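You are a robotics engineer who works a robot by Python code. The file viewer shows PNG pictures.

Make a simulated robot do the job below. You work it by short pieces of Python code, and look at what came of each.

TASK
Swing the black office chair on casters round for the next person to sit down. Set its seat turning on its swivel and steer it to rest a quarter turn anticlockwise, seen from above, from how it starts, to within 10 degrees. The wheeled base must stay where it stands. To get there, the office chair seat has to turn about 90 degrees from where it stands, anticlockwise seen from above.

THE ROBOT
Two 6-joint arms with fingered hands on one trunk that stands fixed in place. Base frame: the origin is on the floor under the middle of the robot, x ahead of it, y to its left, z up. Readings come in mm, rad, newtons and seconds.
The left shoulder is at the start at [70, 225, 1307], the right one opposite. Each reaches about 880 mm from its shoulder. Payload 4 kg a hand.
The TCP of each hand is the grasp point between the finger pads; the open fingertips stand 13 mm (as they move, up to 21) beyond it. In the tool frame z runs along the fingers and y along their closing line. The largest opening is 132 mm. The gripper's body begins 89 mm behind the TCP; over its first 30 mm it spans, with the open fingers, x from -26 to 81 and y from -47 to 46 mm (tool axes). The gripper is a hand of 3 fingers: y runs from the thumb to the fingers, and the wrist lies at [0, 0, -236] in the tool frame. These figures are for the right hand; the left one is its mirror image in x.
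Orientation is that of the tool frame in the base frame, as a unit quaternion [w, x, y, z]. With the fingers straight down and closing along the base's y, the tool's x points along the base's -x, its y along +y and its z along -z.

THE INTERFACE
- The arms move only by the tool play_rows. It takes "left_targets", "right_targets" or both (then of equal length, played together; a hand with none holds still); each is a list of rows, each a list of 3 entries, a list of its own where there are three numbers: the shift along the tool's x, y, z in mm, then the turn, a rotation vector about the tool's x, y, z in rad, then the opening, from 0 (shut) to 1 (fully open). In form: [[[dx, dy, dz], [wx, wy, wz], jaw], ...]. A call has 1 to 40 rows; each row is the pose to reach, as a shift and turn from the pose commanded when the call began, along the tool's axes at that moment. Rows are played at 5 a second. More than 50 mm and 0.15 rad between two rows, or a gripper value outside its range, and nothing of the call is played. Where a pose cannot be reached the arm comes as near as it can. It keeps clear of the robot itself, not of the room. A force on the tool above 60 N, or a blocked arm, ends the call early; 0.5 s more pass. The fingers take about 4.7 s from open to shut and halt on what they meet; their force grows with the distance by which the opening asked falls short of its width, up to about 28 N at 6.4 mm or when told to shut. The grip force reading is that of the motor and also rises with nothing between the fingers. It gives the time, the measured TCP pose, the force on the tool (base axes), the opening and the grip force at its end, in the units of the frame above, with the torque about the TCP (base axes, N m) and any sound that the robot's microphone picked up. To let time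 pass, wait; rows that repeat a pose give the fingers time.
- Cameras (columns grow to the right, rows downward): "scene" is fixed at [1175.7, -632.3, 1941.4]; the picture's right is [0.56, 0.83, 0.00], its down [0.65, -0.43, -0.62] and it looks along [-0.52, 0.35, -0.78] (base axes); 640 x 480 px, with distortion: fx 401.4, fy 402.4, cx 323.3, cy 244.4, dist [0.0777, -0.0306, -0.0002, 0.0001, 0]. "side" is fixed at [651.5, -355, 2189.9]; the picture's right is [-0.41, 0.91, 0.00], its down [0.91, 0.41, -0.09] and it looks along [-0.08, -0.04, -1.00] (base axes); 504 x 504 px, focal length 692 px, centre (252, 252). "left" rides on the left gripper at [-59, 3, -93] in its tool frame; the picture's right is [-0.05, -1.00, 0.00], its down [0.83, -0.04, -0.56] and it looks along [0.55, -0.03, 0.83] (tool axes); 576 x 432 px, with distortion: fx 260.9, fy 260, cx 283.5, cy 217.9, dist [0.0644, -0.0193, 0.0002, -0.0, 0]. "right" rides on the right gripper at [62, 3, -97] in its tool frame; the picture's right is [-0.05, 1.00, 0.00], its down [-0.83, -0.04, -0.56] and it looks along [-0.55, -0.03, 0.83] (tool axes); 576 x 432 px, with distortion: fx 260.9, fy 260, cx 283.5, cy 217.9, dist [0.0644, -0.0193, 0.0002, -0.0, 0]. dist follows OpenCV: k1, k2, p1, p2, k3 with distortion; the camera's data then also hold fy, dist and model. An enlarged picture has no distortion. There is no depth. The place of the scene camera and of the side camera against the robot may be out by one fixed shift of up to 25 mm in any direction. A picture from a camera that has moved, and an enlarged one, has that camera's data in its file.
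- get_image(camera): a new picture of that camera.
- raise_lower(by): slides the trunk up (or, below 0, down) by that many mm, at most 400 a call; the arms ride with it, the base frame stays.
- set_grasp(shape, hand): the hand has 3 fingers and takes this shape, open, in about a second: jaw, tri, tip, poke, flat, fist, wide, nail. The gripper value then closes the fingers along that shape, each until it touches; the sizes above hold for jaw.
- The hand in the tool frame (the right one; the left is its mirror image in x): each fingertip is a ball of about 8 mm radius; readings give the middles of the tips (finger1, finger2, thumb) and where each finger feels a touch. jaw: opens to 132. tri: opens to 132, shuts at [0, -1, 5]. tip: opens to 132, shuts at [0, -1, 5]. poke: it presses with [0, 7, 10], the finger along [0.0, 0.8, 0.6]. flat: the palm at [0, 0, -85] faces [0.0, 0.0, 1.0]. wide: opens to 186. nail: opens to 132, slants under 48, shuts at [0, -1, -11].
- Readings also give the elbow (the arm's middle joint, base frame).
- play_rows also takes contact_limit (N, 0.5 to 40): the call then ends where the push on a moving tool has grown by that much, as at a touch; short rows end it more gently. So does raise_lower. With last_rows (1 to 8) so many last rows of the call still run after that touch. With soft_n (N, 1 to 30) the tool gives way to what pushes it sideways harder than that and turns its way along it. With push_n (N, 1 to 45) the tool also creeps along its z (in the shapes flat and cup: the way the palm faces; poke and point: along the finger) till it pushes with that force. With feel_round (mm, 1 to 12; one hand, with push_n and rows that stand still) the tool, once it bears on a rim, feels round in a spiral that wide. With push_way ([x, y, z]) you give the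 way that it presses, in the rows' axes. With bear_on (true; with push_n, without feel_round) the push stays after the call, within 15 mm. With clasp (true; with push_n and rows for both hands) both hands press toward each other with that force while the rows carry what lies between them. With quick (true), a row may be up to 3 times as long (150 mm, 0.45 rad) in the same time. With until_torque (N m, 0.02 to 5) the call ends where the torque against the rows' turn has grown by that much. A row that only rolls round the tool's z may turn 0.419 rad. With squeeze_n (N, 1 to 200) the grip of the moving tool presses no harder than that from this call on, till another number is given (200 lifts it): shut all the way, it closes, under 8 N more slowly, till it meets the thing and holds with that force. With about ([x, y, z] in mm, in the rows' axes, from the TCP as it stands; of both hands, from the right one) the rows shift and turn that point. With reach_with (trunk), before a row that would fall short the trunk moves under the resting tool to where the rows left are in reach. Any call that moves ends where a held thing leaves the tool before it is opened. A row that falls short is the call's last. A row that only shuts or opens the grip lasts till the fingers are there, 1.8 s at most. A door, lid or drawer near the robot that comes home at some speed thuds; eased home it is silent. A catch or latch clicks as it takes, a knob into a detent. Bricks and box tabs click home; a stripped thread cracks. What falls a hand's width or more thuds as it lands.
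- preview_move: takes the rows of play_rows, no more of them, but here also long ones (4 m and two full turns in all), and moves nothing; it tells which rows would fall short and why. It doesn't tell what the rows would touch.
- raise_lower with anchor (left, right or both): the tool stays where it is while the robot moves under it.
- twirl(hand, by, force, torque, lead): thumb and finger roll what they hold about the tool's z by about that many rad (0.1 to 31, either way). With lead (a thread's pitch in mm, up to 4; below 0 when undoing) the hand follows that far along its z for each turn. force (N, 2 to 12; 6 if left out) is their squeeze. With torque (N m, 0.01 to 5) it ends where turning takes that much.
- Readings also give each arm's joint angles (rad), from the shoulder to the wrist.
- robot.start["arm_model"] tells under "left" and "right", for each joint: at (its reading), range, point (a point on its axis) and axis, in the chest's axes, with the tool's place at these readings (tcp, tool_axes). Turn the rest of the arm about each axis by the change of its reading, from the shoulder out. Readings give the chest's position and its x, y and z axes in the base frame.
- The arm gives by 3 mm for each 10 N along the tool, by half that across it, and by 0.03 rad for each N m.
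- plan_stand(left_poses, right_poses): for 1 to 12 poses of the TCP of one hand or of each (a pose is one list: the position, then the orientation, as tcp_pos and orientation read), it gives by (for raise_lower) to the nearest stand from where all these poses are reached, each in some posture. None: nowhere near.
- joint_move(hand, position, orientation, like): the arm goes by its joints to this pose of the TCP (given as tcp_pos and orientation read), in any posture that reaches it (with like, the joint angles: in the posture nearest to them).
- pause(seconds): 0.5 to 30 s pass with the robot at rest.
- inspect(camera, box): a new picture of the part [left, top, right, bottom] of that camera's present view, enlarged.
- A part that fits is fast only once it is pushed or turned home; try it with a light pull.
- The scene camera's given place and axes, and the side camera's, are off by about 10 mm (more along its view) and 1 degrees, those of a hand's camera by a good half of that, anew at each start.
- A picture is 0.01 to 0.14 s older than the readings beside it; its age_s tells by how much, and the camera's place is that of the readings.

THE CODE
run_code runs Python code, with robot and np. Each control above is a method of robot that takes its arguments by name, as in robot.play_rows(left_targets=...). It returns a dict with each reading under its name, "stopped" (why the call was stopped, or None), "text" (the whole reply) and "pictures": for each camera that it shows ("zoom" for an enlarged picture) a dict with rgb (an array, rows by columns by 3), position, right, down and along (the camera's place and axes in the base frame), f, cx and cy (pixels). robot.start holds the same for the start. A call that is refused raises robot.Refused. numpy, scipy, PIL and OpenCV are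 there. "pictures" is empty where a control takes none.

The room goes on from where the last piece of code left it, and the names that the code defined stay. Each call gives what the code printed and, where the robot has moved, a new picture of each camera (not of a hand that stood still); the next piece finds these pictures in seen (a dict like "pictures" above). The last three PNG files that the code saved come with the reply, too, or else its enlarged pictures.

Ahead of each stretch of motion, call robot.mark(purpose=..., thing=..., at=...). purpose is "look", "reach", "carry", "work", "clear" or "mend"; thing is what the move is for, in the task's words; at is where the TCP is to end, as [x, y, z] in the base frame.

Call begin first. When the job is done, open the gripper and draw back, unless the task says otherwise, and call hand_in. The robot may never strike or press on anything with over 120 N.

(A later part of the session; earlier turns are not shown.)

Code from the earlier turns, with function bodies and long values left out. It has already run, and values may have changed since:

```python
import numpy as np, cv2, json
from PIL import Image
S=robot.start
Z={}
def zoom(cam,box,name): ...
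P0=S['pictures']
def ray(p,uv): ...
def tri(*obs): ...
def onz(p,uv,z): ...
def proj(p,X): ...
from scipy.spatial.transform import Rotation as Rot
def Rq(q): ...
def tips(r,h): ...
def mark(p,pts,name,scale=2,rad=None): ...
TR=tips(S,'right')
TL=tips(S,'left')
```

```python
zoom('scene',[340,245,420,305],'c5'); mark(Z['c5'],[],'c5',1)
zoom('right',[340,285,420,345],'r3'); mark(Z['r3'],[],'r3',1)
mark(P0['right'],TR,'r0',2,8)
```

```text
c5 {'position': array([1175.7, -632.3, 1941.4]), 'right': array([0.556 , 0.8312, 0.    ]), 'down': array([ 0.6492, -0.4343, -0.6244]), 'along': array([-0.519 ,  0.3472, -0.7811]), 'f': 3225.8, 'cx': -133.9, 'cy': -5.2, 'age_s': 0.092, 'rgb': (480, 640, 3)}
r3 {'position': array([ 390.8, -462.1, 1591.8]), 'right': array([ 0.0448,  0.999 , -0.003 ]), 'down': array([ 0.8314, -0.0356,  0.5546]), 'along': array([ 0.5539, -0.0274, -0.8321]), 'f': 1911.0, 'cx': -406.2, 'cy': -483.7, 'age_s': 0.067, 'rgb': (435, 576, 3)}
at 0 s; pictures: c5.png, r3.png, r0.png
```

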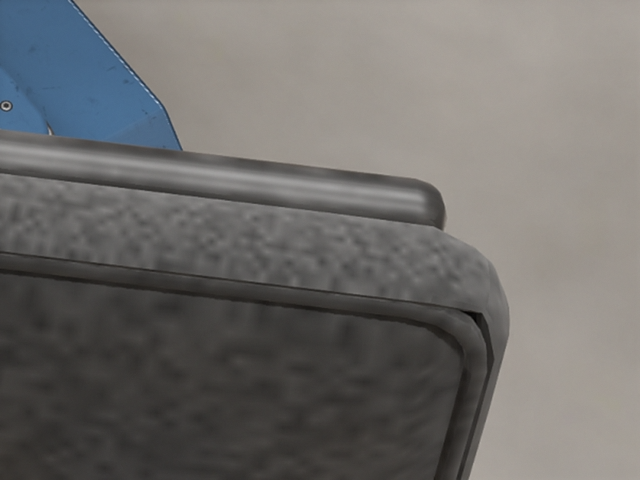

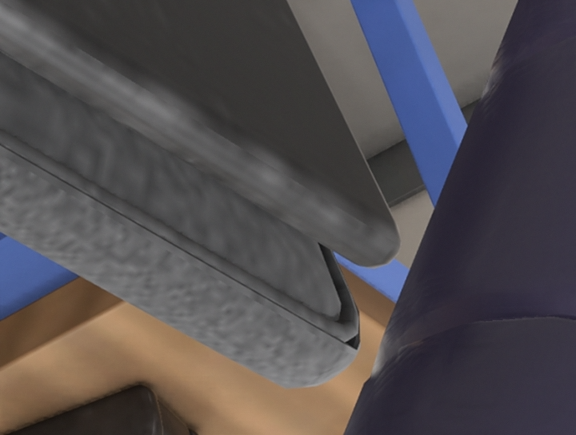

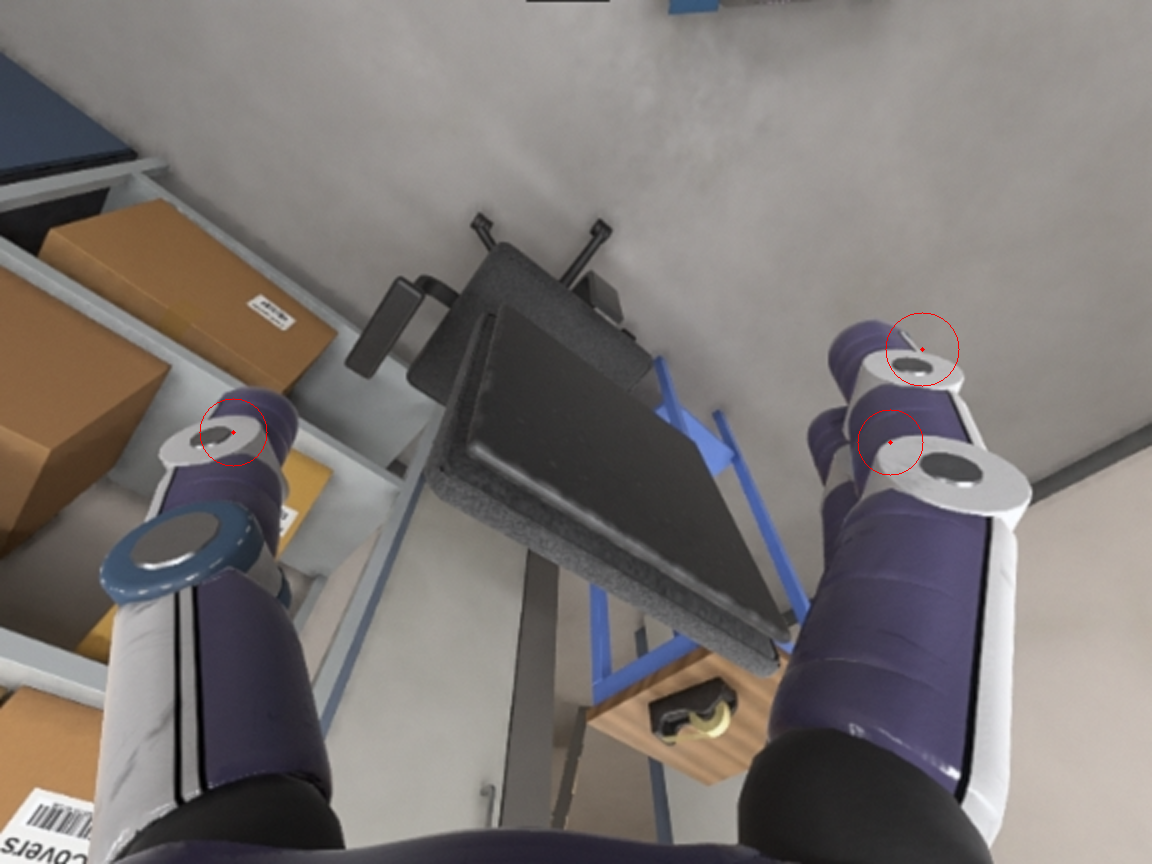

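```python
from scipy.optimize import least_squares
for k in P0: Z[k+'0']=P0[k]
camof=lambda n: 'scene' if n.startswith(('c','scene')) else 'side' if n.startswith('s') else 'left' if n.startswith('l') else 'right'
def corr(p,c):
    M=np.stack([p['right'],p['down'],p['along']],1)
    q=dict(p); q['position']=p['position']+M@c[:3]
    M2=M@Rot.from_rotvec(c[3:]).as_matrix()
    q['right'],q['down'],q['along']=M2.T
    return q
h=lambda u,v:((u+.5)/2-.5,(v+.5)/2-.5)
init=dict(xf=200,xm=0,xr=-250,ys=140,zs=240,fx=280,fyo=250,fyi=150,fz=150,frx=-250,
 cx=951,cy=-575,th=-41,shf=-260,shl=190,shz=1280,srf=-200,srl=215,srz=470,arf=-80,arl=330,arz=690,pf=-260,pz=660,
 lr=290,lth=138,lz=60,c1x=704,c1y=-722,c2x=735,c2y=-385,cz=28)
names=list(init)
def ch(v,f,l,z,dth=0):
    t=np.radians(v['th']+dth); return np.array([v['cx']+f*np.cos(t)-l*np.sin(t),v['cy']+f*np.sin(t)+l*np.cos(t),z])
def leg(v,k,r=None):
    t=np.radians(v['lth']+72*k); r=v['lr'] if r is None else r
    return np.array([v['cx']+r*np.cos(t),v['cy']+r*np.sin(t),v['lz']])
OBS=[]
def add(fn,sig,**kw):
    for n,uv in kw.items(): OBS.append((fn,n,uv,sig))
add(lambda v:TR[0],2.5,s3=h(864,533),c2=h(958,631),right0=h(868,358))
add(lambda v:TR[1],2.5,s3=h(815,642),c2=h(1006,679),right0=h(842,442))
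add(lambda v:TR[2],2.5,s3=h(125,283),c2=h(291,867),right0=h(260,424))
add(lambda v:TL[0],2.5,c3=h(817,610),left0=(120,179)); add(lambda v:TL[1],2.5,c3=h(746,570),left0=(133,220)); add(lambda v:TL[2],2.5,c3=h(342,759),left0=(425,213))
add(lambda v:[v['xf'],-v['ys'],v['zs']],.6,s4=h(495,687),l2=h(775,253))
add(lambda v:[v['xf'],v['ys'],v['zs']],.6,s4=h(854,843),l2=h(365,232),c4=h(1029,720))
add(lambda v:[v['xm'],-v['ys'],v['zs']],.6,s4=h(614,411),l2=h(717,544),c4=h(438,671))
add(lambda v:[v['xm'],v['ys'],v['zs']],.6,s4=h(971,566),l2=h(342,526),c4=h(830,480))
add(lambda v:[v['xr'],-v['ys'],v['zs']],.6,s4=h(747,102),c4=h(247,403))
add(lambda v:[v['xr'],v['ys'],v['zs']],.6,l2=h(320,805))
add(lambda v:[v['fx'],-v['fyo'],v['fz']],1,s4=h(290,726),l2=h(921,119),right0=h(669,14))
add(lambda v:[v['fx'],-v['fyi'],v['fz']],1,s4=h(414,779),l2=h(778,113),right0=h(718,10))
add(lambda v:[v['fx'],v['fyo'],v['fz']],1,s4=h(923,1000),l2=h(197,81))
add(lambda v:[v['frx'],-v['fyo'],v['fz']],1,s4=h(590,39),c4=h(70,542),l2=h(766,797))
add(lambda v:[v['frx'],v['fyo'],v['fz']],1,c4=h(741,235),l2=h(177,771))
add(lambda v:ch(v,v['shf'],-v['shl'],v['shz']),2,s1=(309,85),c1=(153,38),r2=(157,118))
add(lambda v:ch(v,v['shf'],v['shl'],v['shz']),2.5,s2=(399,481),c5=(414,209),r3=(373,240))
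add(lambda v:ch(v,v['srf'],-v['srl'],v['srz']),3,r1=(262,92),c1=(215,348))
add(lambda v:ch(v,v['srf'],v['srl'],v['srz']),3,r1=(478,260),c1=(463,383))
add(lambda v:ch(v,v['arf'],-v['arl'],v['arz']),2,s1=(172,123),c1=(113,365),r1=(131,152))
add(lambda v:ch(v,v['arf'],v['arl'],v['arz']),2,c1=(539,428))
add(lambda v:ch(v,v['pf'],0,v['pz']),2,s2=(303,44),c1=(343,289),r1=(414,188))
add(lambda v:[v['c1x'],v['c1y'],v['cz']],2,r1=(231,62),l1=(328,85))
add(lambda v:[v['c2x'],v['c2y'],v['cz']],2,r1=(404,72),l1=(90,38),side0=h(431,656))
cams=['scene','side','left','right']
def unpack(x):
    C={c:x[6*i:6*i+6]*np.array([1,1,1,1e-3,1e-3,1e-3]) for i,c in enumerate(cams)}
    return C,dict(zip(names,x[24:]))
def res(x):
    C,v=unpack(x); r=[]
    cache={}
    for fn,n,uv,s in OBS:
        if n not in cache: cache[n]=corr(Z[n],C[camof(n)])
        r+=list((proj(cache[n],fn(v))[0]-uv)/s)
    for c in cams:
        sp,sr=(18,.017) if c in('scene','side') else (7,.01)
        r+=list(C[c][:3]/sp)+list(C[c][3:]/sr)
    r+=[(v[k]-init[k])/300 for k in names]+[(v['cz']-28)/4]
    return np.array(r)
sol=least_squares(res,np.r_[np.zeros(24),[init[k] for k in names]])
C,V=unpack(sol.x)
print(sol.cost,len(sol.fun))
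for c in cams: print(c,C[c][:3].round(1),np.degrees(C[c][3:]).round(2))
print({k:round(x,1) for k,x in V.items()})
for i,(fn,n,uv,s) in enumerate(OBS):
    e=sol.fun[2*i:2*i+2]
    if np.abs(e).max()>1.5: print(n,uv,(e*s).round(1))
cz=lambda n: corr(Z[n],C[camof(n)])
print('shell B',ch(V,V['shf'],V['shl'],V['shz']),'A',ch(V,V['shf'],-V['shl'],V['shz']))
```

```text
24.97347682746879 185
scene [-0.6  9.2  7.8] [-0.65  0.7  -1.15]
side [16.   1.   6.1] [-0.65  0.46  0.41]
left [  0.    1.4 -19.4] [0.39 0.61 0.21]
right [  4.1  -0.5 -14.7] [-0.73 -0.47 -0.57]
{'xf': np.float64(228.3), 'xm': np.float64(6.0), 'xr': np.float64(-248.2), 'ys': np.float64(141.2), 'zs': np.float64(256.8), 'fx': np.float64(294.9), 'fyo': np.float64(262.0), 'fyi': np.float64(157.3), 'fz': np.float64(145.9), 'frx': np.float64(-296.6), 'cx': np.float64(958.5), 'cy': np.float64(-578.0), 'th': np.float64(-40.8), 'shf': np.float64(-269.9), 'shl': np.float64(192.3), 'shz': np.float64(1260.3), 'srf': np.float64(-183.2), 'srl': np.float64(223.4), 'srz': np.float64(435.2), 'arf': np.float64(-79.9), 'arl': np.float64(322.0), 'arz': np.float64(656.3), 'pf': np.float64(-259.4), 'pz': np.float64(616.0), 'lr': np.float64(290.0), 'lth': np.float64(138.0), 'lz': np.float64(60.0), 'c1x': np.float64(717.5), 'c1y': np.float64(-739.0), 'c2x': np.float64(749.6), 'c2y': np.float64(-398.0), 'cz': np.float64(26.8)}
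l2 (382.75, 398.25) [-1.8 -1.2]
shell B [ 879.6695999  -256.11163675 1260.30982865] A [ 628.54432748 -547.4247971  1260.30982865]
at 0 s; pictures: none, as the robot has not moved
```

```python
zoom('right',[225,98,330,176],'r4'); mark(Z['r4'],[],'r4',2)
zoom('left',[410,0,530,60],'l3'); mark(Z['l3'],[],'l3',2)
zoom('side',[160,295,244,379],'s5'); mark(Z['s5'],[],'s5',2)
```

```text
r4 {'position': array([ 390.8, -462.1, 1591.8]), 'right': array([ 0.0448,  0.999 , -0.003 ]), 'down': array([ 0.8314, -0.0356,  0.5546]), 'along': array([ 0.5539, -0.0274, -0.8321]), 'f': 1436.7, 'cx': 320.7, 'cy': 659.9, 'age_s': 0.067, 'rgb': (435, 576, 3)}
l3 {'position': array([ 606.3,  227.1, 1471.3]), 'right': array([ 5.140e-02, -9.987e-01,  7.000e-04]), 'down': array([-0.8294, -0.0423,  0.5572]), 'along': array([-0.5563, -0.0292, -0.8305]), 'f': 1322.6, 'cx': -616.3, 'cy': 1072.3, 'age_s': 0.062, 'rgb': (435, 576, 3)}
s5 {'position': array([ 651.5, -355. , 2189.9]), 'right': array([-0.4104,  0.9119,  0.    ]), 'down': array([ 0.9084,  0.4089, -0.0869]), 'along': array([-0.0792, -0.0357, -0.9962]), 'f': 4154.2, 'cx': 552.0, 'cy': -258.0, 'age_s': 0.091, 'rgb': (504, 504, 3)}
at 0 s; pictures: r4.png, l3.png, s5.png
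```

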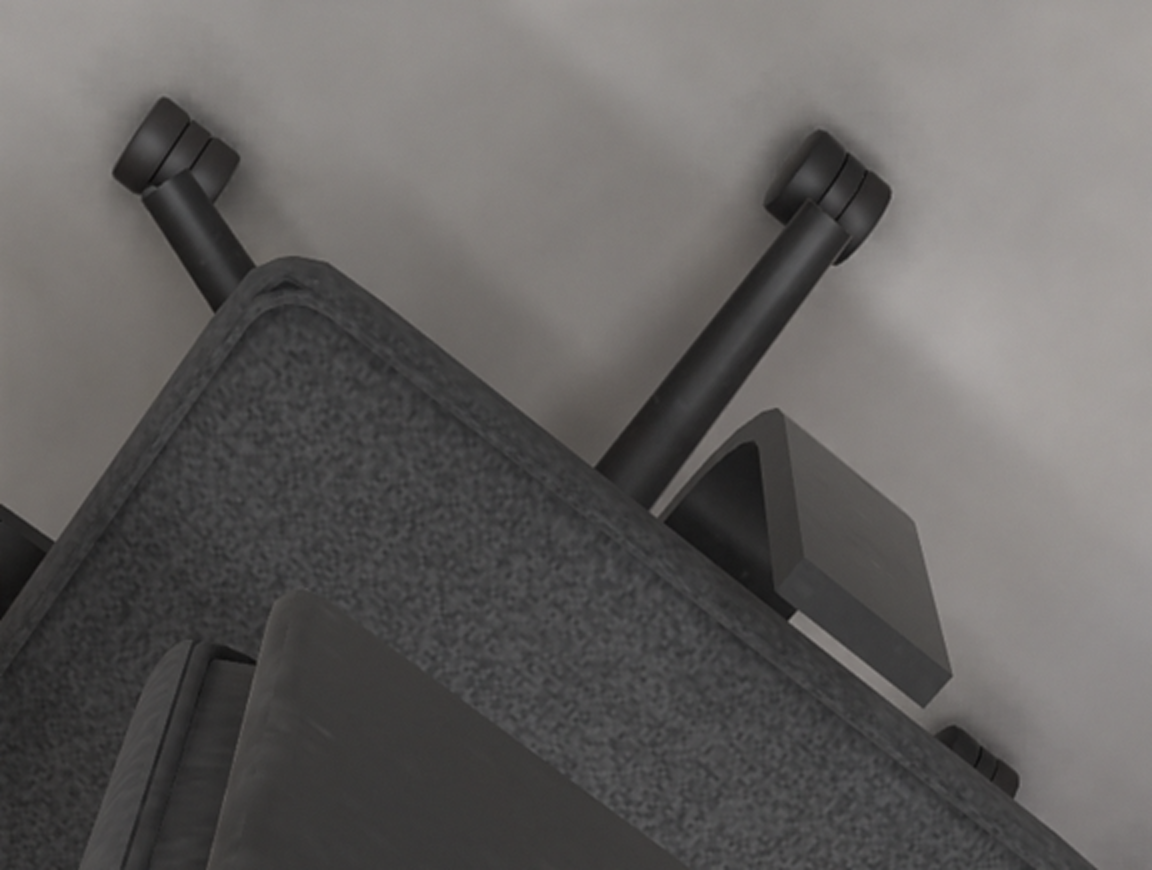

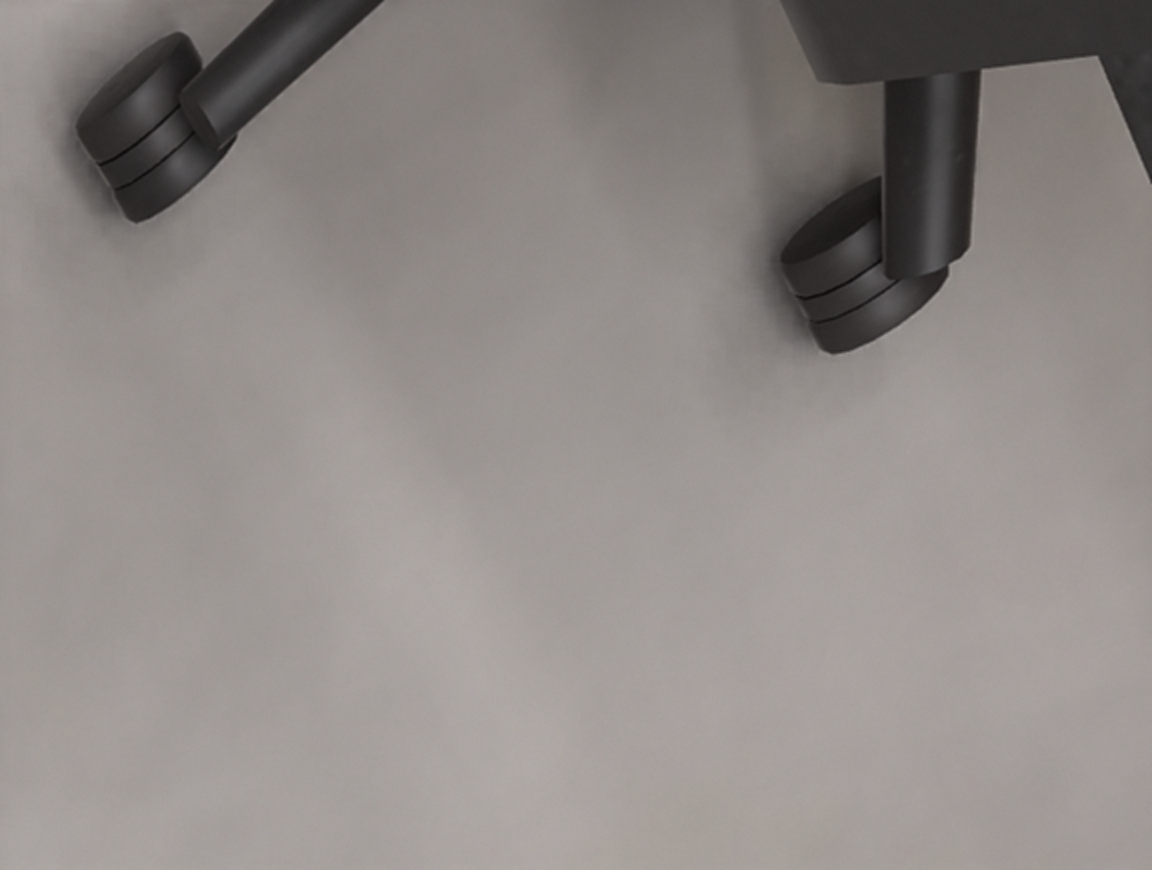

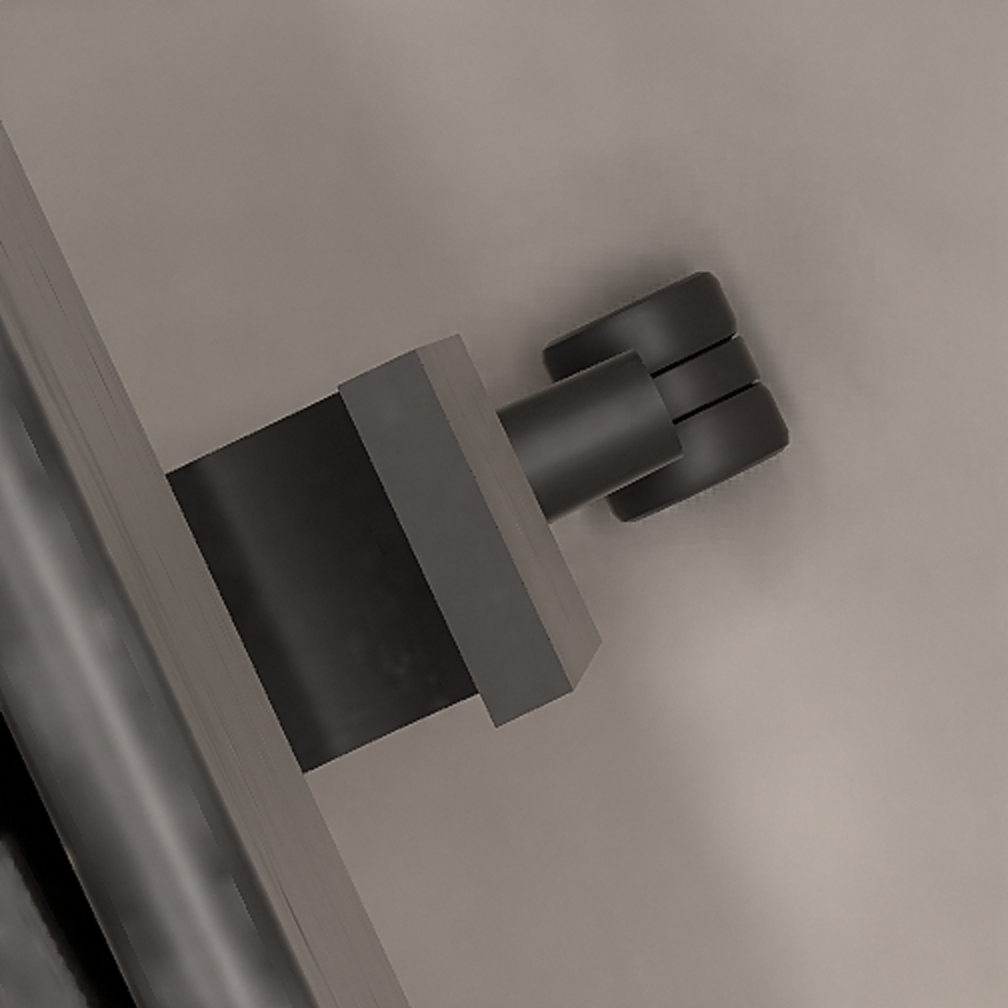

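```python
add(lambda v:leg(v,0),1.2,r4=h(829,217),l3=h(200,120)); add(lambda v:leg(v,0),2,s5=h(658,402))
add(lambda v:leg(v,1),1.2,r4=h(166,184),l3=h(928,261))
sol=least_squares(res,sol.x); C,V=unpack(sol.x)
print(sol.cost,{k:round(float(x),1) for k,x in V.items()})
def toch(X,dth=0):
    t=np.radians(V['th']+dth); d=np.array(X)[:2]-[V['cx'],V['cy']]
    return np.array([d[0]*np.cos(t)+d[1]*np.sin(t),-d[0]*np.sin(t)+d[1]*np.cos(t),X[2]]).round(1)
print('casters',toch([V['c1x'],V['c1y'],0]),toch([V['c2x'],V['c2y'],0]),toch(onz(cz('r4'),h(962,792),27)), [toch(leg(V,k)) for k in (1,0,-1)])
zoom('scene',[175,235,235,280],'c6'); mark(Z['c6'],[],'c6',1)
zoom('right',[200,210,270,262],'r5'); mark(Z['r5'],[],'r5',1)
zoom('side',[55,210,139,294],'s6'); mark(Z['s6'],[],'s6',1)
```

```text
27.70208479113393 {'xf': 231.2, 'xm': 9.3, 'xr': -244.3, 'ys': 141.0, 'zs': 257.9, 'fx': 297.8, 'fyo': 261.6, 'fyi': 157.0, 'fz': 147.2, 'frx': -292.2, 'cx': 971.8, 'cy': -590.2, 'th': -40.8, 'shf': -287.9, 'shl': 192.0, 'shz': 1261.0, 'srf': -200.6, 'srl': 223.2, 'srz': 436.2, 'arf': -97.3, 'arl': 321.1, 'arz': 656.6, 'pf': -276.7, 'pz': 617.2, 'lr': 290.2, 'lth': 139.0, 'lz': 64.6, 'c1x': 720.6, 'c1y': -739.3, 'c2x': 752.5, 'c2y': -398.0, 'cz': 26.5}
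casters [ -92.5 -277.1    0. ] [-291.6    2.     0. ] [-85.1 280.4  27. ] [array([ -90.6, -275.7,   64.6]), array([-290.2,    1. ,   64.6]), array([-88.7, 276.3,  64.6])]
c6 {'position': array([1175.7, -632.3, 1941.4]), 'right': array([0.556 , 0.8312, 0.    ]), 'down': array([ 0.6492, -0.4343, -0.6244]), 'along': array([-0.519 ,  0.3472, -0.7811]), 'f': 4306.7, 'cx': 1579.5, 'cy': 100.3, 'age_s': 0.092, 'rgb': (480, 640, 3)}
r5 {'position': array([ 390.8, -462.1, 1591.8]), 'right': array([ 0.0448,  0.999 , -0.003 ]), 'down': array([ 0.8314, -0.0356,  0.5546]), 'along': array([ 0.5539, -0.0274, -0.8321]), 'f': 2161.4, 'cx': 687.3, 'cy': 67.3, 'age_s': 0.067, 'rgb': (435, 576, 3)}
s6 {'position': array([ 651.5, -355. , 2189.9]), 'right': array([-0.4104,  0.9119,  0.    ]), 'down': array([ 0.9084,  0.4089, -0.0869]), 'along': array([-0.0792, -0.0357, -0.9962]), 'f': 4154.2, 'cx': 1182.0, 'cy': 252.0, 'age_s': 0.091, 'rgb': (504, 504, 3)}
at 0 s; pictures: c6.png, r5.png, s6.png
```

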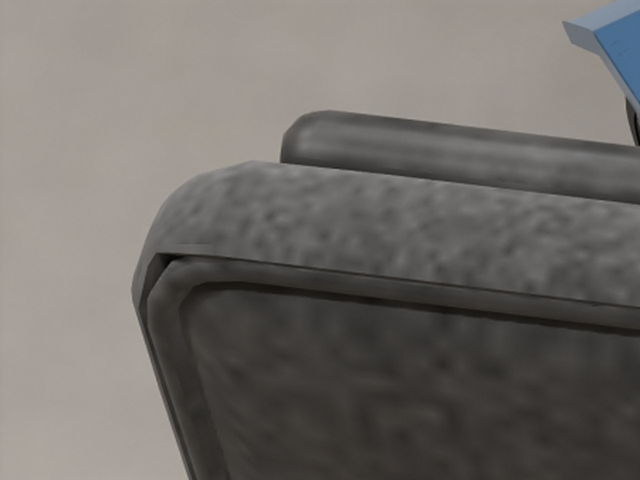

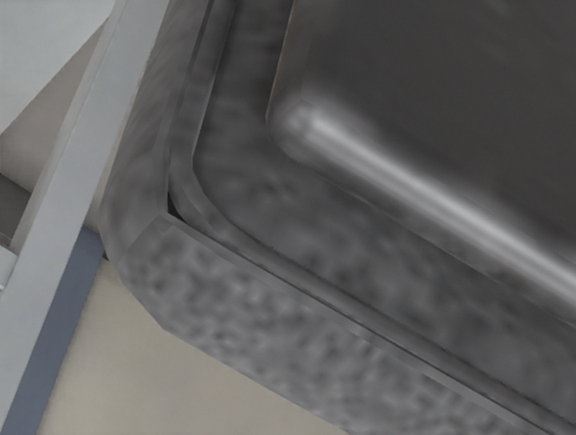

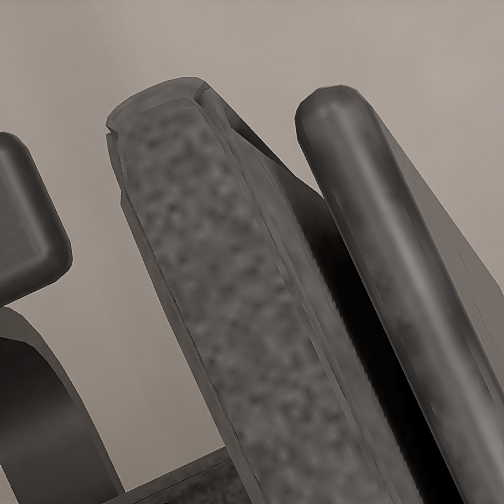

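```python
def T(**kw):
    X,e=tri(*[(cz(n),uv) for n,uv in kw.items()]); return X,toch(X),e
print('A front seam',T(c6=(160,255),s6=(116,130)))
print('A rear seam',T(r5=(168,210),s6=(197,97)))
print('A shell',T(r5=(305,125),s6=(335,124),c6=(320,150)))
print('A bottom cushion',T(r4=h(180,650),c1=(183,251)))
def onf(n,uv,f):
    o,v=ray(cz(n),uv); t=np.radians(V['th']); N=np.array([np.cos(t),np.sin(t),0])
    s=(f-(o-[V['cx'],V['cy'],0])@N)/(v@N); return toch(o+s*v)
def onl(n,uv,l):
    o,v=ray(cz(n),uv); t=np.radians(V['th']); N=np.array([-np.sin(t),np.cos(t),0])
    s=(l-(o-[V['cx'],V['cy'],0])@N)/(v@N); return toch(o+s*v)
print('shell bottom A',onl('r4',h(297,600),-192), onl('s1',(385,165),-195),onl('s2',(372,332),195))
print('cush bottom',onl('c1',(182,251),-205),onl('c1',(486,291),205))
print('B seams',onl('c5',(484,314),203),onl('r3',(355,347),203))
print('seat front',toch(onz(cz('r1'),(125,285),436)),toch(onz(cz('side0'),(55,503),436)),'arm front',toch(onz(cz('r1'),(36,265),656)))
print('table leg',onz(cz('r1'),(487,256),0),toch(onz(cz('r1'),(487,256),0)))
for z in (700,750,800,900): print(z,onz(cz('scene0'),(479,402),z),onz(cz('r2'),(258,366),z),onz(cz('r2'),(365,421),z))
print('shelf',onz(cz('right0'),(80,82),0),onz(cz('right0'),(200,182),0))
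```

```text
A front seam (array([ 649.5, -585.2, 1278.6]), array([-247. , -207. , 1278.6]), [0.6, 0.6])
A rear seam (array([ 635.5, -572.9, 1277.9]), array([-265.7, -206.9, 1277.9]), [0.1, 0.1])
A shell (array([ 628.4, -547.6, 1260.9]), array([-287.6, -192.4, 1260.9]), [0.7, 1.0, 0.3])
A bottom cushion (array([ 670. , -609.1,  852.3]), array([-215.9, -211.7,  852.3]), [1.4, 1.4])
shell bottom A [-243.9 -192.   840.5] [-255.6 -195.   838.2] [-254.8  195.   829.1]
cush bottom [-203.2 -205.   884.5] [-183.6  205.   943.9]
B seams [-231.3  203.  1303.9] [-265.1  203.  1279.3]
seat front [ 218.2 -222.5  436. ] [225.2 213.9 436. ] arm front [ 127.  -346.7  656. ]
table leg [1172.6 -208.     0. ] [-98.  420.5   0. ]
700 [1129.6  -18.7  700. ] [2137.7 -483.8  700. ] [2576.2  -56.   700. ]
750 [1131.4  -43.8  750. ] [2040.5 -482.3  750. ] [2454.8  -78.2  750. ]
800 [1133.3  -68.8  800. ] [1943.4 -480.9  800. ] [2333.4 -100.4  800. ]
900 [1137.  -118.9  900. ] [1749.2 -477.9  900. ] [2090.6 -144.8  900. ]
shelf [  555.  -1586.3     0. ] [ 1165.6 -1083.5     0. ]
at 0 s; pictures: none, as the robot has not moved
```

```python
AM=S['arm_model']['right']
CH=np.array(S['chest axes']).T; CP=np.array(S['chest position'])
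def fk(q):
    p=np.array(AM['tcp']);R=np.array(AM['tool_axes']).T
    for i in range(6,-1,-1):
        a=np.array(AM['axis'][i]); 
        if np.linalg.norm(a)<.5: continue
        Ri=Rot.from_rotvec(a/np.linalg.norm(a)*(q[i]-AM['at'][i])).as_matrix(); o=np.array(AM['point'][i])
        p=o+Ri@(p-o);R=Ri@R
    return CP+CH@p,CH@R
print(fk(S['right_joint angles']),S['right_tcp_pos'])
idx=[0,1,3,4,5,6]; lo=np.array(AM['range'])[idx,0];hi=np.array(AM['range'])[idx,1]
def ik(p,R,q0):
    def f(x):
        q=np.zeros(7);q[idx]=x;a,B=fk(q)
        return np.r_[a-p,200*Rot.from_matrix(R.T@B).as_rotvec()]
    s=least_squares(f,np.clip(np.array(q0)[idx],lo+1e-3,hi-1e-3),bounds=(lo,hi));q=np.zeros(7);q[idx]=s.x
    return q,np.linalg.norm(s.fun)
def ori(az,pit,roll=0):
    a,p=np.radians([az,pit]); z=np.array([np.cos(a)*np.cos(p),np.sin(a)*np.cos(p),-np.sin(p)]); x=np.array([-np.sin(a),np.cos(a),0])
    return np.stack([x,np.cross(z,x),z],1)@Rot.from_rotvec([0,0,np.radians(roll)]).as_matrix()
for e in (0.035,0.1,0.2,0.3,0.4,0.5):
    q=np.array(S['right_joint angles']);q[3]=e;p,R=fk(q);print(e,np.linalg.norm(p-236*R[:,2]-[70,-225.6,1306]))
```

```text
(array([ 424.60681556, -465.25566752, 1501.75059683]), array([[-0.9997412 , -0.00695646,  0.0191477 ],
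       [-0.0069817 ,  0.99999642, -0.00378621],
       [-0.01914529, -0.00396622, -0.99974407]])) [452.5, -465.7, 1495.1]
0.035 640.7999777382244
0.1 642.0486320689806
0.2 642.645373333632
0.3 641.6359368755262
0.4 639.0228463587337
0.5 634.8126346970729
at 0 s; pictures: none, as the robot has not moved
```

```python
def res2(x):
    C_,v=unpack(x[:-1]); Rt=Rot.from_rotvec([0,x[-1]*1e-3,0]); r=[];cache={}
    for i,(fn,n,uv,s) in enumerate(OBS):
        if n not in cache: cache[n]=corr(Z[n],C_[camof(n)])
        X=np.array(fn(v),float)
        if i>=15: X=Rt.apply(X)
        r+=list((proj(cache[n],X)[0]-uv)/s)
    for c in cams:
        sp,sr=(18,.017) if c in('scene','side') else (7,.01)
        r+=list(C_[c][:3]/np.array([sp,sp,20]))+list(C_[c][3:]/sr)
    r+=[(v[k]-init[k])/300 for k in names]+[(v['cz']-25)/4]
    return np.array(r)
s2=least_squares(res2,np.r_[sol.x,0]); cov=np.linalg.inv(s2.jac.T@s2.jac)
print('tilt mrad',s2.x[-1],np.sqrt(cov[-1,-1]),s2.cost); _,v2=unpack(s2.x[:-1]); print({k:round(float(x),1) for k,x in v2.items()})
def path(th,off=0,az=-22,pit=20,f=-257,z=1248):
    R=ori(az,pit); tip=ch(V,f,218+off,z,th); return tip-R@np.array([-12,8,5.]),R
q=np.array([1.9,0,0,.6,-.8,-.5,-.3])
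for th,off,az,pit in [(0,15,-18,14),(0,0,-20,16),(10,0,-22,28),(20,0,-22,38),(30,0,-22,45),(45,0,-22,50),(60,0,-22,50),(75,0,-22,48),(90,0,-22,45)]:
    p,R=path(th,off,az,pit); q,e=ik(p,R,q); print(th,p.round(),q.round(2),round(e,1))
```

```text
tilt mrad 11.147871694956054 5.502894216869092 19.8288858099698
{'xf': 216.2, 'xm': -6.0, 'xr': -259.8, 'ys': 141.3, 'zs': 261.0, 'fx': 283.0, 'fyo': 262.1, 'fyi': 157.4, 'fz': 149.6, 'frx': -308.1, 'cx': 958.6, 'cy': -591.7, 'th': -40.8, 'shf': -290.6, 'shl': 192.4, 'shz': 1266.0, 'srf': -202.0, 'srl': 223.6, 'srz': 440.2, 'arf': -98.9, 'arl': 321.9, 'arz': 660.7, 'pf': -278.5, 'pz': 621.2, 'lr': 290.8, 'lth': 138.9, 'lz': 67.0, 'c1x': 707.6, 'c1y': -743.0, 'c2x': 739.5, 'c2y': -400.0, 'cz': 24.8}
0 [ 927. -232. 1241.] [ 1.71 -0.1   0.    0.3  -1.31 -0.41  1.41] 0.0
0 [ 917. -244. 1242.] [ 1.81 -0.1   0.    0.47 -1.39 -0.43  1.52] 0.0
10 [ 860. -257. 1243.] [ 2.11 -0.09  0.    0.92 -1.17 -0.41  1.41] 0.0
20 [ 805. -281. 1245.] [ 2.29 -0.03  0.    1.15 -0.85 -0.41  1.09] 0.0
30 [ 756. -313. 1246.] [ 2.42  0.06  0.    1.32 -0.7  -0.43  0.87] 0.0
45 [ 695. -377. 1247.] [ 2.58  0.25  0.    1.5  -0.78 -0.47  0.77] 0.0
60 [ 653. -454. 1247.] [ 2.7   0.52  0.    1.6  -1.06 -0.51  0.79] 0.0
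75 [ 633. -539. 1246.] [ 2.77  0.78  0.    1.54 -1.22 -0.57  0.66] 0.0
90 [ 635. -627. 1246.] [ 2.72  0.91  0.    1.32 -1.08 -0.55  0.34] 0.0
at 0 s; pictures: none, as the robot has not moved
```

```python
cmd=[np.array(S['right_tcp_pos'],float),Rq(S['right_orientation']).as_matrix()]
def rows_of(poses,jaws):
    p0,R0=cmd
    return [[list(map(float,R0.T@(p-p0))),list(map(float,Rot.from_matrix(R0.T@R).as_rotvec())),float(j)] for (p,R),j in zip(poses,jaws)]
def steps(poses):
    ps=[tuple(cmd)]+list(poses)
    return max(np.linalg.norm(a[0]-b[0]) for a,b in zip(ps,ps[1:])),max(Rot.from_matrix(a[1].T@b[1]).magnitude() for a,b in zip(ps,ps[1:]))
def handpts(j):
    y=8+66*j; pts=[]
    for x in (12,-12): pts+=[([x,y,5],8),([x,30+32*j,-42],12),([x,18+52*j,-17],11),([x,35,-85],12)]
    pts+=[([0,-y,4],9),([0,-32-32*j,-42],13),([0,-35,-85],13),([62,3,-105],25),([0,0,-236],55)]
    pts+=[([0,yy,zz],30) for yy in(-20,20) for zz in (-115,-150,-190)]
    return pts
def clear(p,R,j,th=0):
    m=[]
    for c,r in handpts(j):
        X=toch(p+R@np.array(c,float),th); X[0]-=(1261-X[2])*0.093
        d=min(np.linalg.norm(X-np.clip(X,a,b)) for a,b in [([-297,-200,830],[-279,200,1270]),([-268,-211,830],[-241,211,1287])])
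        m.append(d-r)
    return round(min(m),1),int(np.argmin(m))
ease=lambda t:(1-np.cos(np.pi*t))/2
p1,R1=path(0,16,-20,16)
p0,R0=cmd
c1=p0+np.array([110,70,-30]); c2=p1+np.array([-150,10,45])
rv=Rot.from_matrix(R0.T@R1).as_rotvec(); print(rv,np.linalg.norm(rv))
N=27; app=[];jaws=[]
q=np.array(S['right_joint angles'])
for i in range(1,N+1):
    s=ease(i/N); p=(1-s)**3*p0+3*s*(1-s)**2*c1+3*s*s*(1-s)*c2+s**3*p1; R=R0@Rot.from_rotvec(rv*s).as_matrix()
    app.append((p,R)); jaws.append(max(0,1-i/24))
    q,e=ik(p-[28,0,-10],R,q); print(i,p.round(),q.round(2),round(e,1),clear(p,R,min(1,jaws[-1]+.1)))
print(steps(app))
print(robot.preview_move(right_targets=rows_of(app,jaws))['text'])
pitf=lambda th: np.interp(th,[0,10,20,30,45,60,75,95],[16,28,38,45,50,50,48,45])
chk=app[2::3]+[path(t,0,-20,pitf(t)) for t in range(0,96,5)]
print(robot.preview_move(right_targets=rows_of(chk,[0]*len(chk)))['text'])
```

```text
[-0.84905417 -1.21647355  1.62103142] 2.1973720073999505
1 [ 454. -465. 1495.] [ 2.91  0.44  0.    0.83 -0.48 -2.   -1.9 ] 0.0 (np.float64(251.7), 8)
2 [ 457. -463. 1494.] [ 2.91  0.44  0.    0.83 -0.46 -1.99 -1.87] 0.0 (np.float64(249.3), 8)
3 [ 463. -459. 1492.] [ 2.91  0.44  0.    0.84 -0.44 -1.97 -1.83] 0.0 (np.float64(245.4), 8)
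4 [ 471. -454. 1489.] [ 2.92  0.44  0.    0.86 -0.41 -1.93 -1.78] 0.0 (np.float64(239.8), 8)
5 [ 482. -446. 1485.] [ 2.92  0.45  0.    0.9  -0.38 -1.88 -1.71] 0.0 (np.float64(232.4), 8)
6 [ 495. -437. 1479.] [ 2.94  0.45  0.    0.94 -0.35 -1.81 -1.63] 0.0 (np.float64(223.4), 8)
7 [ 511. -426. 1471.] [ 2.95  0.45  0.    1.   -0.31 -1.72 -1.54] 0.0 (np.float64(211.8), 8)
8 [ 530. -413. 1461.] [ 2.96  0.45  0.    1.07 -0.28 -1.6  -1.44] 0.0 (np.float64(199.3), 8)
9 [ 552. -398. 1449.] [ 2.97  0.44  0.    1.15 -0.25 -1.48 -1.34] 1.2 (np.float64(186.7), 8)
10 [ 576. -382. 1435.] [ 2.97  0.43  0.    1.23 -0.22 -1.33 -1.24] 1.9 (np.float64(172.4), 8)
11 [ 603. -364. 1419.] [ 2.97  0.42  0.    1.32 -0.19 -1.15 -1.13] 0.6 (np.float64(156.5), 8)
12 [ 631. -346. 1402.] [ 2.95  0.39  0.    1.41 -0.16 -0.97 -1.03] 0.0 (np.float64(139.5), 8)
13 [ 660. -328. 1383.] [ 2.91  0.36  0.    1.47 -0.13 -0.78 -0.93] 0.0 (np.float64(122.0), 8)
14 [ 690. -310. 1365.] [ 2.85  0.3   0.    1.52 -0.08 -0.6  -0.83] 0.0 (np.float64(104.2), 8)
15 [ 721. -293. 1346.] [ 2.78  0.24  0.    1.54 -0.03 -0.42 -0.73] 0.0 (np.float64(86.9), 8)
16 [ 750. -278. 1328.] [ 2.7   0.17  0.    1.53  0.01 -0.27 -0.61] 0.0 (np.float64(70.4), 8)
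17 [ 779. -265. 1311.] [ 2.61  0.1   0.    1.5  -0.07 -0.14 -0.38] 0.0 (np.float64(55.4), 8)
18 [ 806. -254. 1296.] [ 2.52  0.04  0.    1.45 -0.91 -0.06  0.6 ] 0.0 (np.float64(42.5), 8)
19 [ 831. -245. 1283.] [ 2.43 -0.01  0.    1.38 -1.87 -0.1   1.69] 0.0 (np.float64(30.3), 8)
20 [ 853. -239. 1272.] [ 2.34 -0.05  0.    1.29 -1.97 -0.18  1.9 ] 0.0 (np.float64(16.6), 4)
21 [ 873. -235. 1263.] [ 2.26 -0.08  0.    1.18 -1.93 -0.24  1.94] 0.0 (np.float64(5.5), 4)
22 [ 890. -233. 1255.] [ 2.18 -0.1   0.    1.08 -1.85 -0.3   1.93] 0.0 (np.float64(3.9), 4)
23 [ 903. -231. 1250.] [ 2.11 -0.11  0.    0.97 -1.78 -0.34  1.9 ] 0.0 (np.float64(3.0), 4)
24 [ 914. -231. 1246.] [ 2.04 -0.12  0.    0.88 -1.71 -0.38  1.86] 0.0 (np.float64(5.2), 6)
25 [ 922. -231. 1244.] [ 1.99 -0.12  0.    0.79 -1.65 -0.41  1.83] 0.0 (np.float64(4.9), 6)
26 [ 926. -231. 1242.] [ 1.96 -0.12  0.    0.74 -1.61 -0.43  1.8 ] 0.0 (np.float64(5.9), 6)
27 [ 928. -231. 1242.] [ 1.95 -0.12  0.    0.72 -1.6  -0.43  1.79] 0.0 (np.float64(6.5), 6)
(np.float64(39.72611749656968), 0.12776581942293908)
right hand would fall short: row 26, 27 (row 26: the arm is stretched; short by 4.0 mm and 0.017 rad; no clear posture reaches the last pose from here; with reach_with the robot looks for a place from which the rows are in reach)
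right fingertips at the last pose, as now bent (base frame): [[955.0, -229.0, 1313.0], [947.0, -252.0, 1313.0], [912.0, -226.0, 1170.0]]
right hand would fall short: row 9 (row 9: the arm is stretched; short by 4.0 mm and 0.017 rad; another posture of the arm reaches the last pose; with reach_with the robot looks for a place from which the rows are in reach)
right fingertips at the last pose, as now bent (base frame): [[695.0, -664.0, 1296.0], [687.0, -687.0, 1296.0], [592.0, -639.0, 1191.0]]
at 0 s; pictures: scene, side
```

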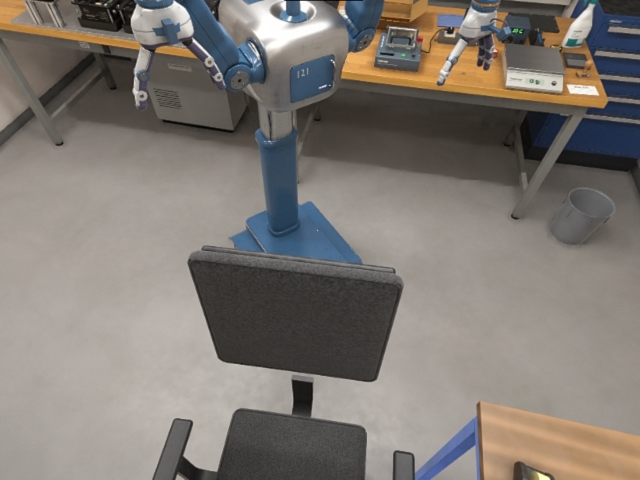

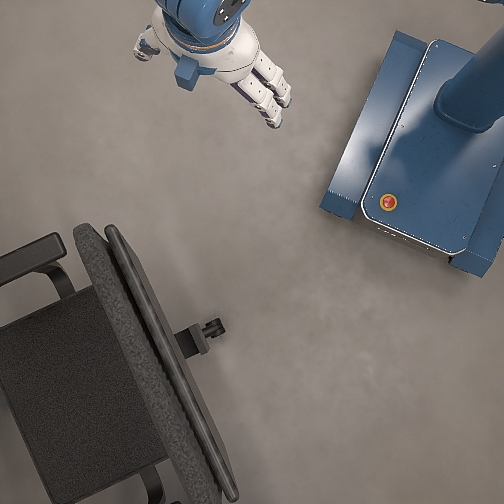

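```python
def plan_app(p1,R1,N=27,show=True):
    p0,R0=cmd
    qa,_=ik(p0,R0,S['right_joint angles']); qb,e=ik(p1,R1,[1.8,-.1,0,.5,-1.3,-.4,1.4])
    out=[];jw=[]
    for i in range(1,N+1):
        s=ease(i/N); w=np.full(7,s); w[1]=ease(min(1,i/N*1.25)); w[0]=s**1.7; w[3]=s**2
        q=qa+(qb-qa)*w; q[3]+=0.42*np.sin(np.pi*s**1.5)
        p,R=fk(q); R=Rot.from_matrix(R).as_matrix(); out.append((p,R)); jw.append(max(0,1-i/24))
        if show: print(i,p.round(),q.round(2),clear(p,R,min(1,jw[-1]+.1)))
    return out,jw
p1,R1=path(0,16,-18,13,f=-263)
app,jaws=plan_app(p1,R1)
print(steps(app))
print(robot.preview_move(right_targets=rows_of(app,jaws))['text'])
```

```text
1 [ 454. -466. 1496.] [ 2.8   0.42  0.    0.72 -0.45 -2.   -1.92] (np.float64(253.1), 8)
2 [ 457. -467. 1497.] [ 2.8   0.41  0.    0.72 -0.46 -1.98 -1.88] (np.float64(254.8), 8)
3 [ 463. -468. 1499.] [ 2.8   0.4   0.    0.73 -0.48 -1.96 -1.82] (np.float64(256.8), 8)
4 [ 472. -469. 1500.] [ 2.79  0.38  0.    0.74 -0.5  -1.92 -1.74] (np.float64(258.3), 8)
5 [ 483. -470. 1500.] [ 2.78  0.36  0.    0.75 -0.54 -1.87 -1.63] (np.float64(252.9), 4)
6 [ 496. -471. 1500.] [ 2.77  0.33  0.    0.77 -0.57 -1.82 -1.51] (np.float64(239.9), 4)
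7 [ 512. -471. 1497.] [ 2.76  0.3   0.    0.8  -0.62 -1.75 -1.37] (np.float64(226.3), 4)
8 [ 531. -471. 1491.] [ 2.73  0.26  0.    0.83 -0.66 -1.68 -1.21] (np.float64(210.1), 4)
9 [ 553. -469. 1483.] [ 2.7   0.23  0.    0.87 -0.72 -1.61 -1.03] (np.float64(193.4), 4)
10 [ 576. -465. 1470.] [ 2.67  0.19  0.    0.91 -0.77 -1.52 -0.85] (np.float64(174.3), 0)
11 [ 602. -459. 1454.] [ 2.62  0.15  0.    0.95 -0.83 -1.44 -0.65] (np.float64(152.0), 0)
12 [ 630. -451. 1433.] [ 2.57  0.11  0.    0.98 -0.89 -1.34 -0.45] (np.float64(128.9), 0)
13 [ 659. -440. 1410.] [ 2.51  0.07  0.    1.02 -0.96 -1.25 -0.24] (np.float64(105.2), 0)
14 [ 688. -427. 1384.] [ 2.45  0.04  0.    1.04 -1.02 -1.16 -0.04] (np.float64(81.1), 0)
15 [ 719. -410. 1357.] [ 2.38  0.    0.    1.04 -1.08 -1.07  0.17] (np.float64(57.6), 0)
16 [ 749. -390. 1331.] [ 2.31 -0.03  0.    1.02 -1.14 -0.98  0.37] (np.float64(35.6), 0)
17 [ 780. -367. 1307.] [ 2.24 -0.05  0.    0.99 -1.2  -0.89  0.57] (np.float64(11.6), 8)
18 [ 809. -343. 1288.] [ 2.17 -0.08  0.    0.94 -1.26 -0.81  0.75] (np.float64(-9.0), 8)
19 [ 835. -319. 1272.] [ 2.1  -0.09  0.    0.87 -1.31 -0.73  0.93] (np.float64(-9.0), 8)
20 [ 859. -296. 1261.] [ 2.03 -0.1   0.    0.79 -1.36 -0.66  1.09] (np.float64(-9.0), 8)
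21 [ 879. -276. 1253.] [ 1.97 -0.11  0.    0.71 -1.4  -0.59  1.23] (np.float64(-9.0), 8)
22 [ 894. -262. 1249.] [ 1.91 -0.11  0.    0.64 -1.44 -0.54  1.35] (np.float64(-8.0), 4)
23 [ 906. -250. 1246.] [ 1.86 -0.11  0.    0.57 -1.47 -0.49  1.46] (np.float64(-8.0), 4)
24 [ 914. -240. 1244.] [ 1.82 -0.11  0.    0.51 -1.49 -0.45  1.54] (np.float64(-0.4), 6)
25 [ 919. -233. 1242.] [ 1.79 -0.11  0.    0.47 -1.51 -0.43  1.6 ] (np.float64(3.8), 6)
26 [ 922. -229. 1242.] [ 1.78 -0.11  0.    0.45 -1.52 -0.41  1.63] (np.float64(7.3), 6)
27 [ 923. -228. 1241.] [ 1.77 -0.11  0.    0.44 -1.53 -0.41  1.65] (np.float64(8.4), 6)
(np.float64(44.81657328079415), 0.1579353427086243)
every row is in reach
right fingertips at the last pose, as now bent (base frame): [[947.0, -223.0, 1314.0], [939.0, -246.0, 1314.0], [911.0, -224.0, 1169.0]]
at 0 s; pictures: scene, side
```

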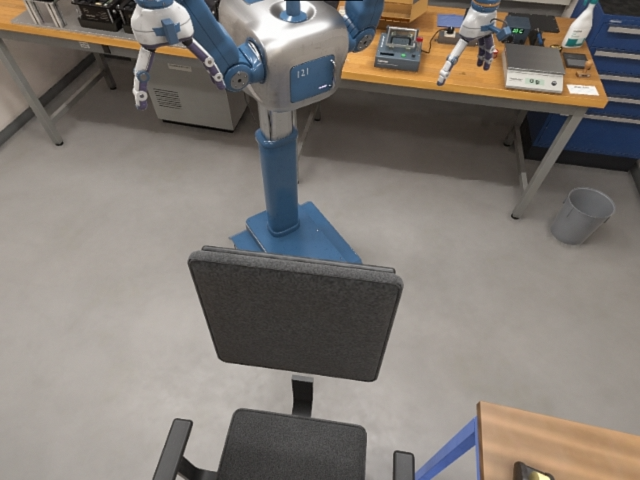

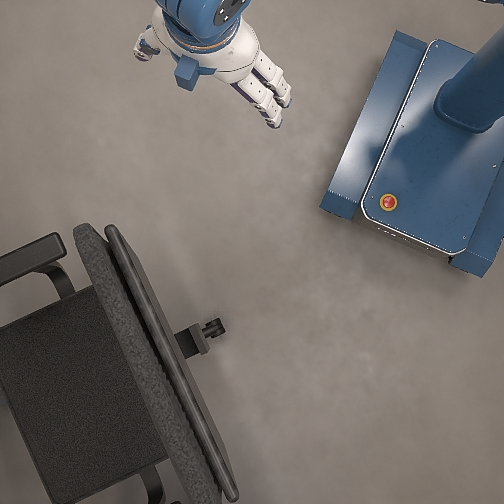

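```python
p1,R1=path(0,20,-18,13,f=-264)
p0,R0=cmd
c1=p0+np.array([110,80,-50]); c2=p1+np.array([-150,30,25])
N=28; app=[];jaws=[]
q=np.array(S['right_joint angles'])
for i in range(1,N+1):
    s=ease(i/N); p=(1-s)**3*p0+3*s*(1-s)**2*c1+3*s*s*(1-s)*c2+s**3*p1
    R=ori(-18,90-77*s**1.6,-108*(1-s)**1.25)
    app.append((p,R)); jaws.append(max(0,1-i/24))
    q,e=ik(p,R,q); print(i,p.round(),q.round(2),round(e,1),clear(p,R,min(1,jaws[-1]+.1)))
print(steps(app))
print(robot.preview_move(right_targets=rows_of(app,jaws))['text'])
```

```text
1 [ 454. -465. 1495.] [ 2.8   0.42  0.    0.72 -0.44 -2.01 -1.91] 0.0 (np.float64(252.0), 8)
2 [ 457. -463. 1493.] [ 2.79  0.42  0.    0.72 -0.43 -2.   -1.89] 0.0 (np.float64(250.2), 8)
3 [ 462. -459. 1491.] [ 2.78  0.41  0.    0.72 -0.42 -1.99 -1.84] 0.0 (np.float64(247.4), 8)
4 [ 470. -453. 1487.] [ 2.78  0.4   0.    0.74 -0.41 -1.97 -1.78] 0.0 (np.float64(243.1), 8)
5 [ 480. -445. 1481.] [ 2.77  0.39  0.    0.76 -0.39 -1.93 -1.7 ] 0.0 (np.float64(237.6), 8)
6 [ 492. -436. 1475.] [ 2.76  0.37  0.    0.78 -0.37 -1.89 -1.6 ] 0.0 (np.float64(230.5), 8)
7 [ 507. -424. 1466.] [ 2.75  0.35  0.    0.82 -0.35 -1.83 -1.48] 0.0 (np.float64(220.9), 8)
8 [ 524. -411. 1455.] [ 2.75  0.33  0.    0.87 -0.32 -1.76 -1.36] 0.0 (np.float64(210.6), 8)
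9 [ 544. -395. 1442.] [ 2.74  0.3   0.    0.91 -0.3  -1.67 -1.23] 0.0 (np.float64(200.6), 8)
10 [ 567. -378. 1428.] [ 2.72  0.27  0.    0.96 -0.28 -1.57 -1.09] 0.0 (np.float64(189.2), 8)
11 [ 591. -360. 1412.] [ 2.71  0.23  0.    1.01 -0.25 -1.45 -0.94] 0.0 (np.float64(175.4), 4)
12 [ 618. -341. 1395.] [ 2.68  0.19  0.    1.05 -0.23 -1.33 -0.79] 0.0 (np.float64(157.4), 4)
13 [ 645. -322. 1377.] [ 2.65  0.14  0.    1.09 -0.22 -1.2  -0.64] 0.0 (np.float64(139.1), 4)
14 [ 674. -304. 1359.] [ 2.61  0.1   0.    1.12 -0.21 -1.07 -0.48] 0.0 (np.float64(120.8), 4)
15 [ 703. -286. 1341.] [ 2.56  0.05  0.    1.13 -0.22 -0.93 -0.32] 0.0 (np.float64(102.6), 4)
16 [ 731. -270. 1324.] [ 2.51  0.    0.    1.13 -0.25 -0.81 -0.15] 0.0 (np.float64(84.9), 4)
17 [ 760. -256. 1308.] [ 2.45 -0.03  0.    1.12 -0.31 -0.69  0.04] 0.0 (np.float64(67.5), 4)
18 [ 786. -244. 1293.] [ 2.38 -0.07  0.    1.09 -0.4  -0.58  0.25] 0.0 (np.float64(50.8), 4)
19 [ 812. -235. 1281.] [ 2.31 -0.09  0.    1.05 -0.55 -0.49  0.48] 0.0 (np.float64(35.1), 4)
20 [ 835. -228. 1270.] [ 2.24 -0.11  0.    0.99 -0.73 -0.43  0.74] 0.0 (np.float64(20.1), 4)
21 [ 856. -224. 1261.] [ 2.16 -0.12  0.    0.93 -0.94 -0.4   1.01] 0.0 (np.float64(6.2), 4)
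22 [ 874. -222. 1255.] [ 2.08 -0.13  0.    0.85 -1.13 -0.39  1.24] 0.0 (np.float64(3.5), 4)
23 [ 890. -221. 1250.] [ 2.01 -0.13  0.    0.76 -1.29 -0.39  1.42] 0.0 (np.float64(7.6), 6)
24 [ 902. -221. 1246.] [ 1.93 -0.13  0.    0.67 -1.4  -0.4   1.54] 0.0 (np.float64(9.8), 6)
25 [ 912. -222. 1244.] [ 1.87 -0.12  0.    0.57 -1.46 -0.4   1.6 ] 0.0 (np.float64(14.1), 4)
26 [ 919. -223. 1242.] [ 1.81 -0.12  0.    0.48 -1.48 -0.41  1.61] 0.0 (np.float64(12.9), 6)
27 [ 924. -224. 1242.] [ 1.76 -0.12  0.    0.41 -1.47 -0.41  1.58] 0.0 (np.float64(12.4), 6)
28 [ 925. -224. 1241.] [ 1.74 -0.12  0.    0.37 -1.45 -0.41  1.57] 0.0 (np.float64(12.3), 6)
(np.float64(38.671545721905524), 0.13666029495354853)
every row is in reach
right fingertips at the last pose, as now bent (base frame): [[949.0, -220.0, 1314.0], [941.0, -243.0, 1314.0], [913.0, -221.0, 1169.0]]
at 0 s; pictures: scene, side
```

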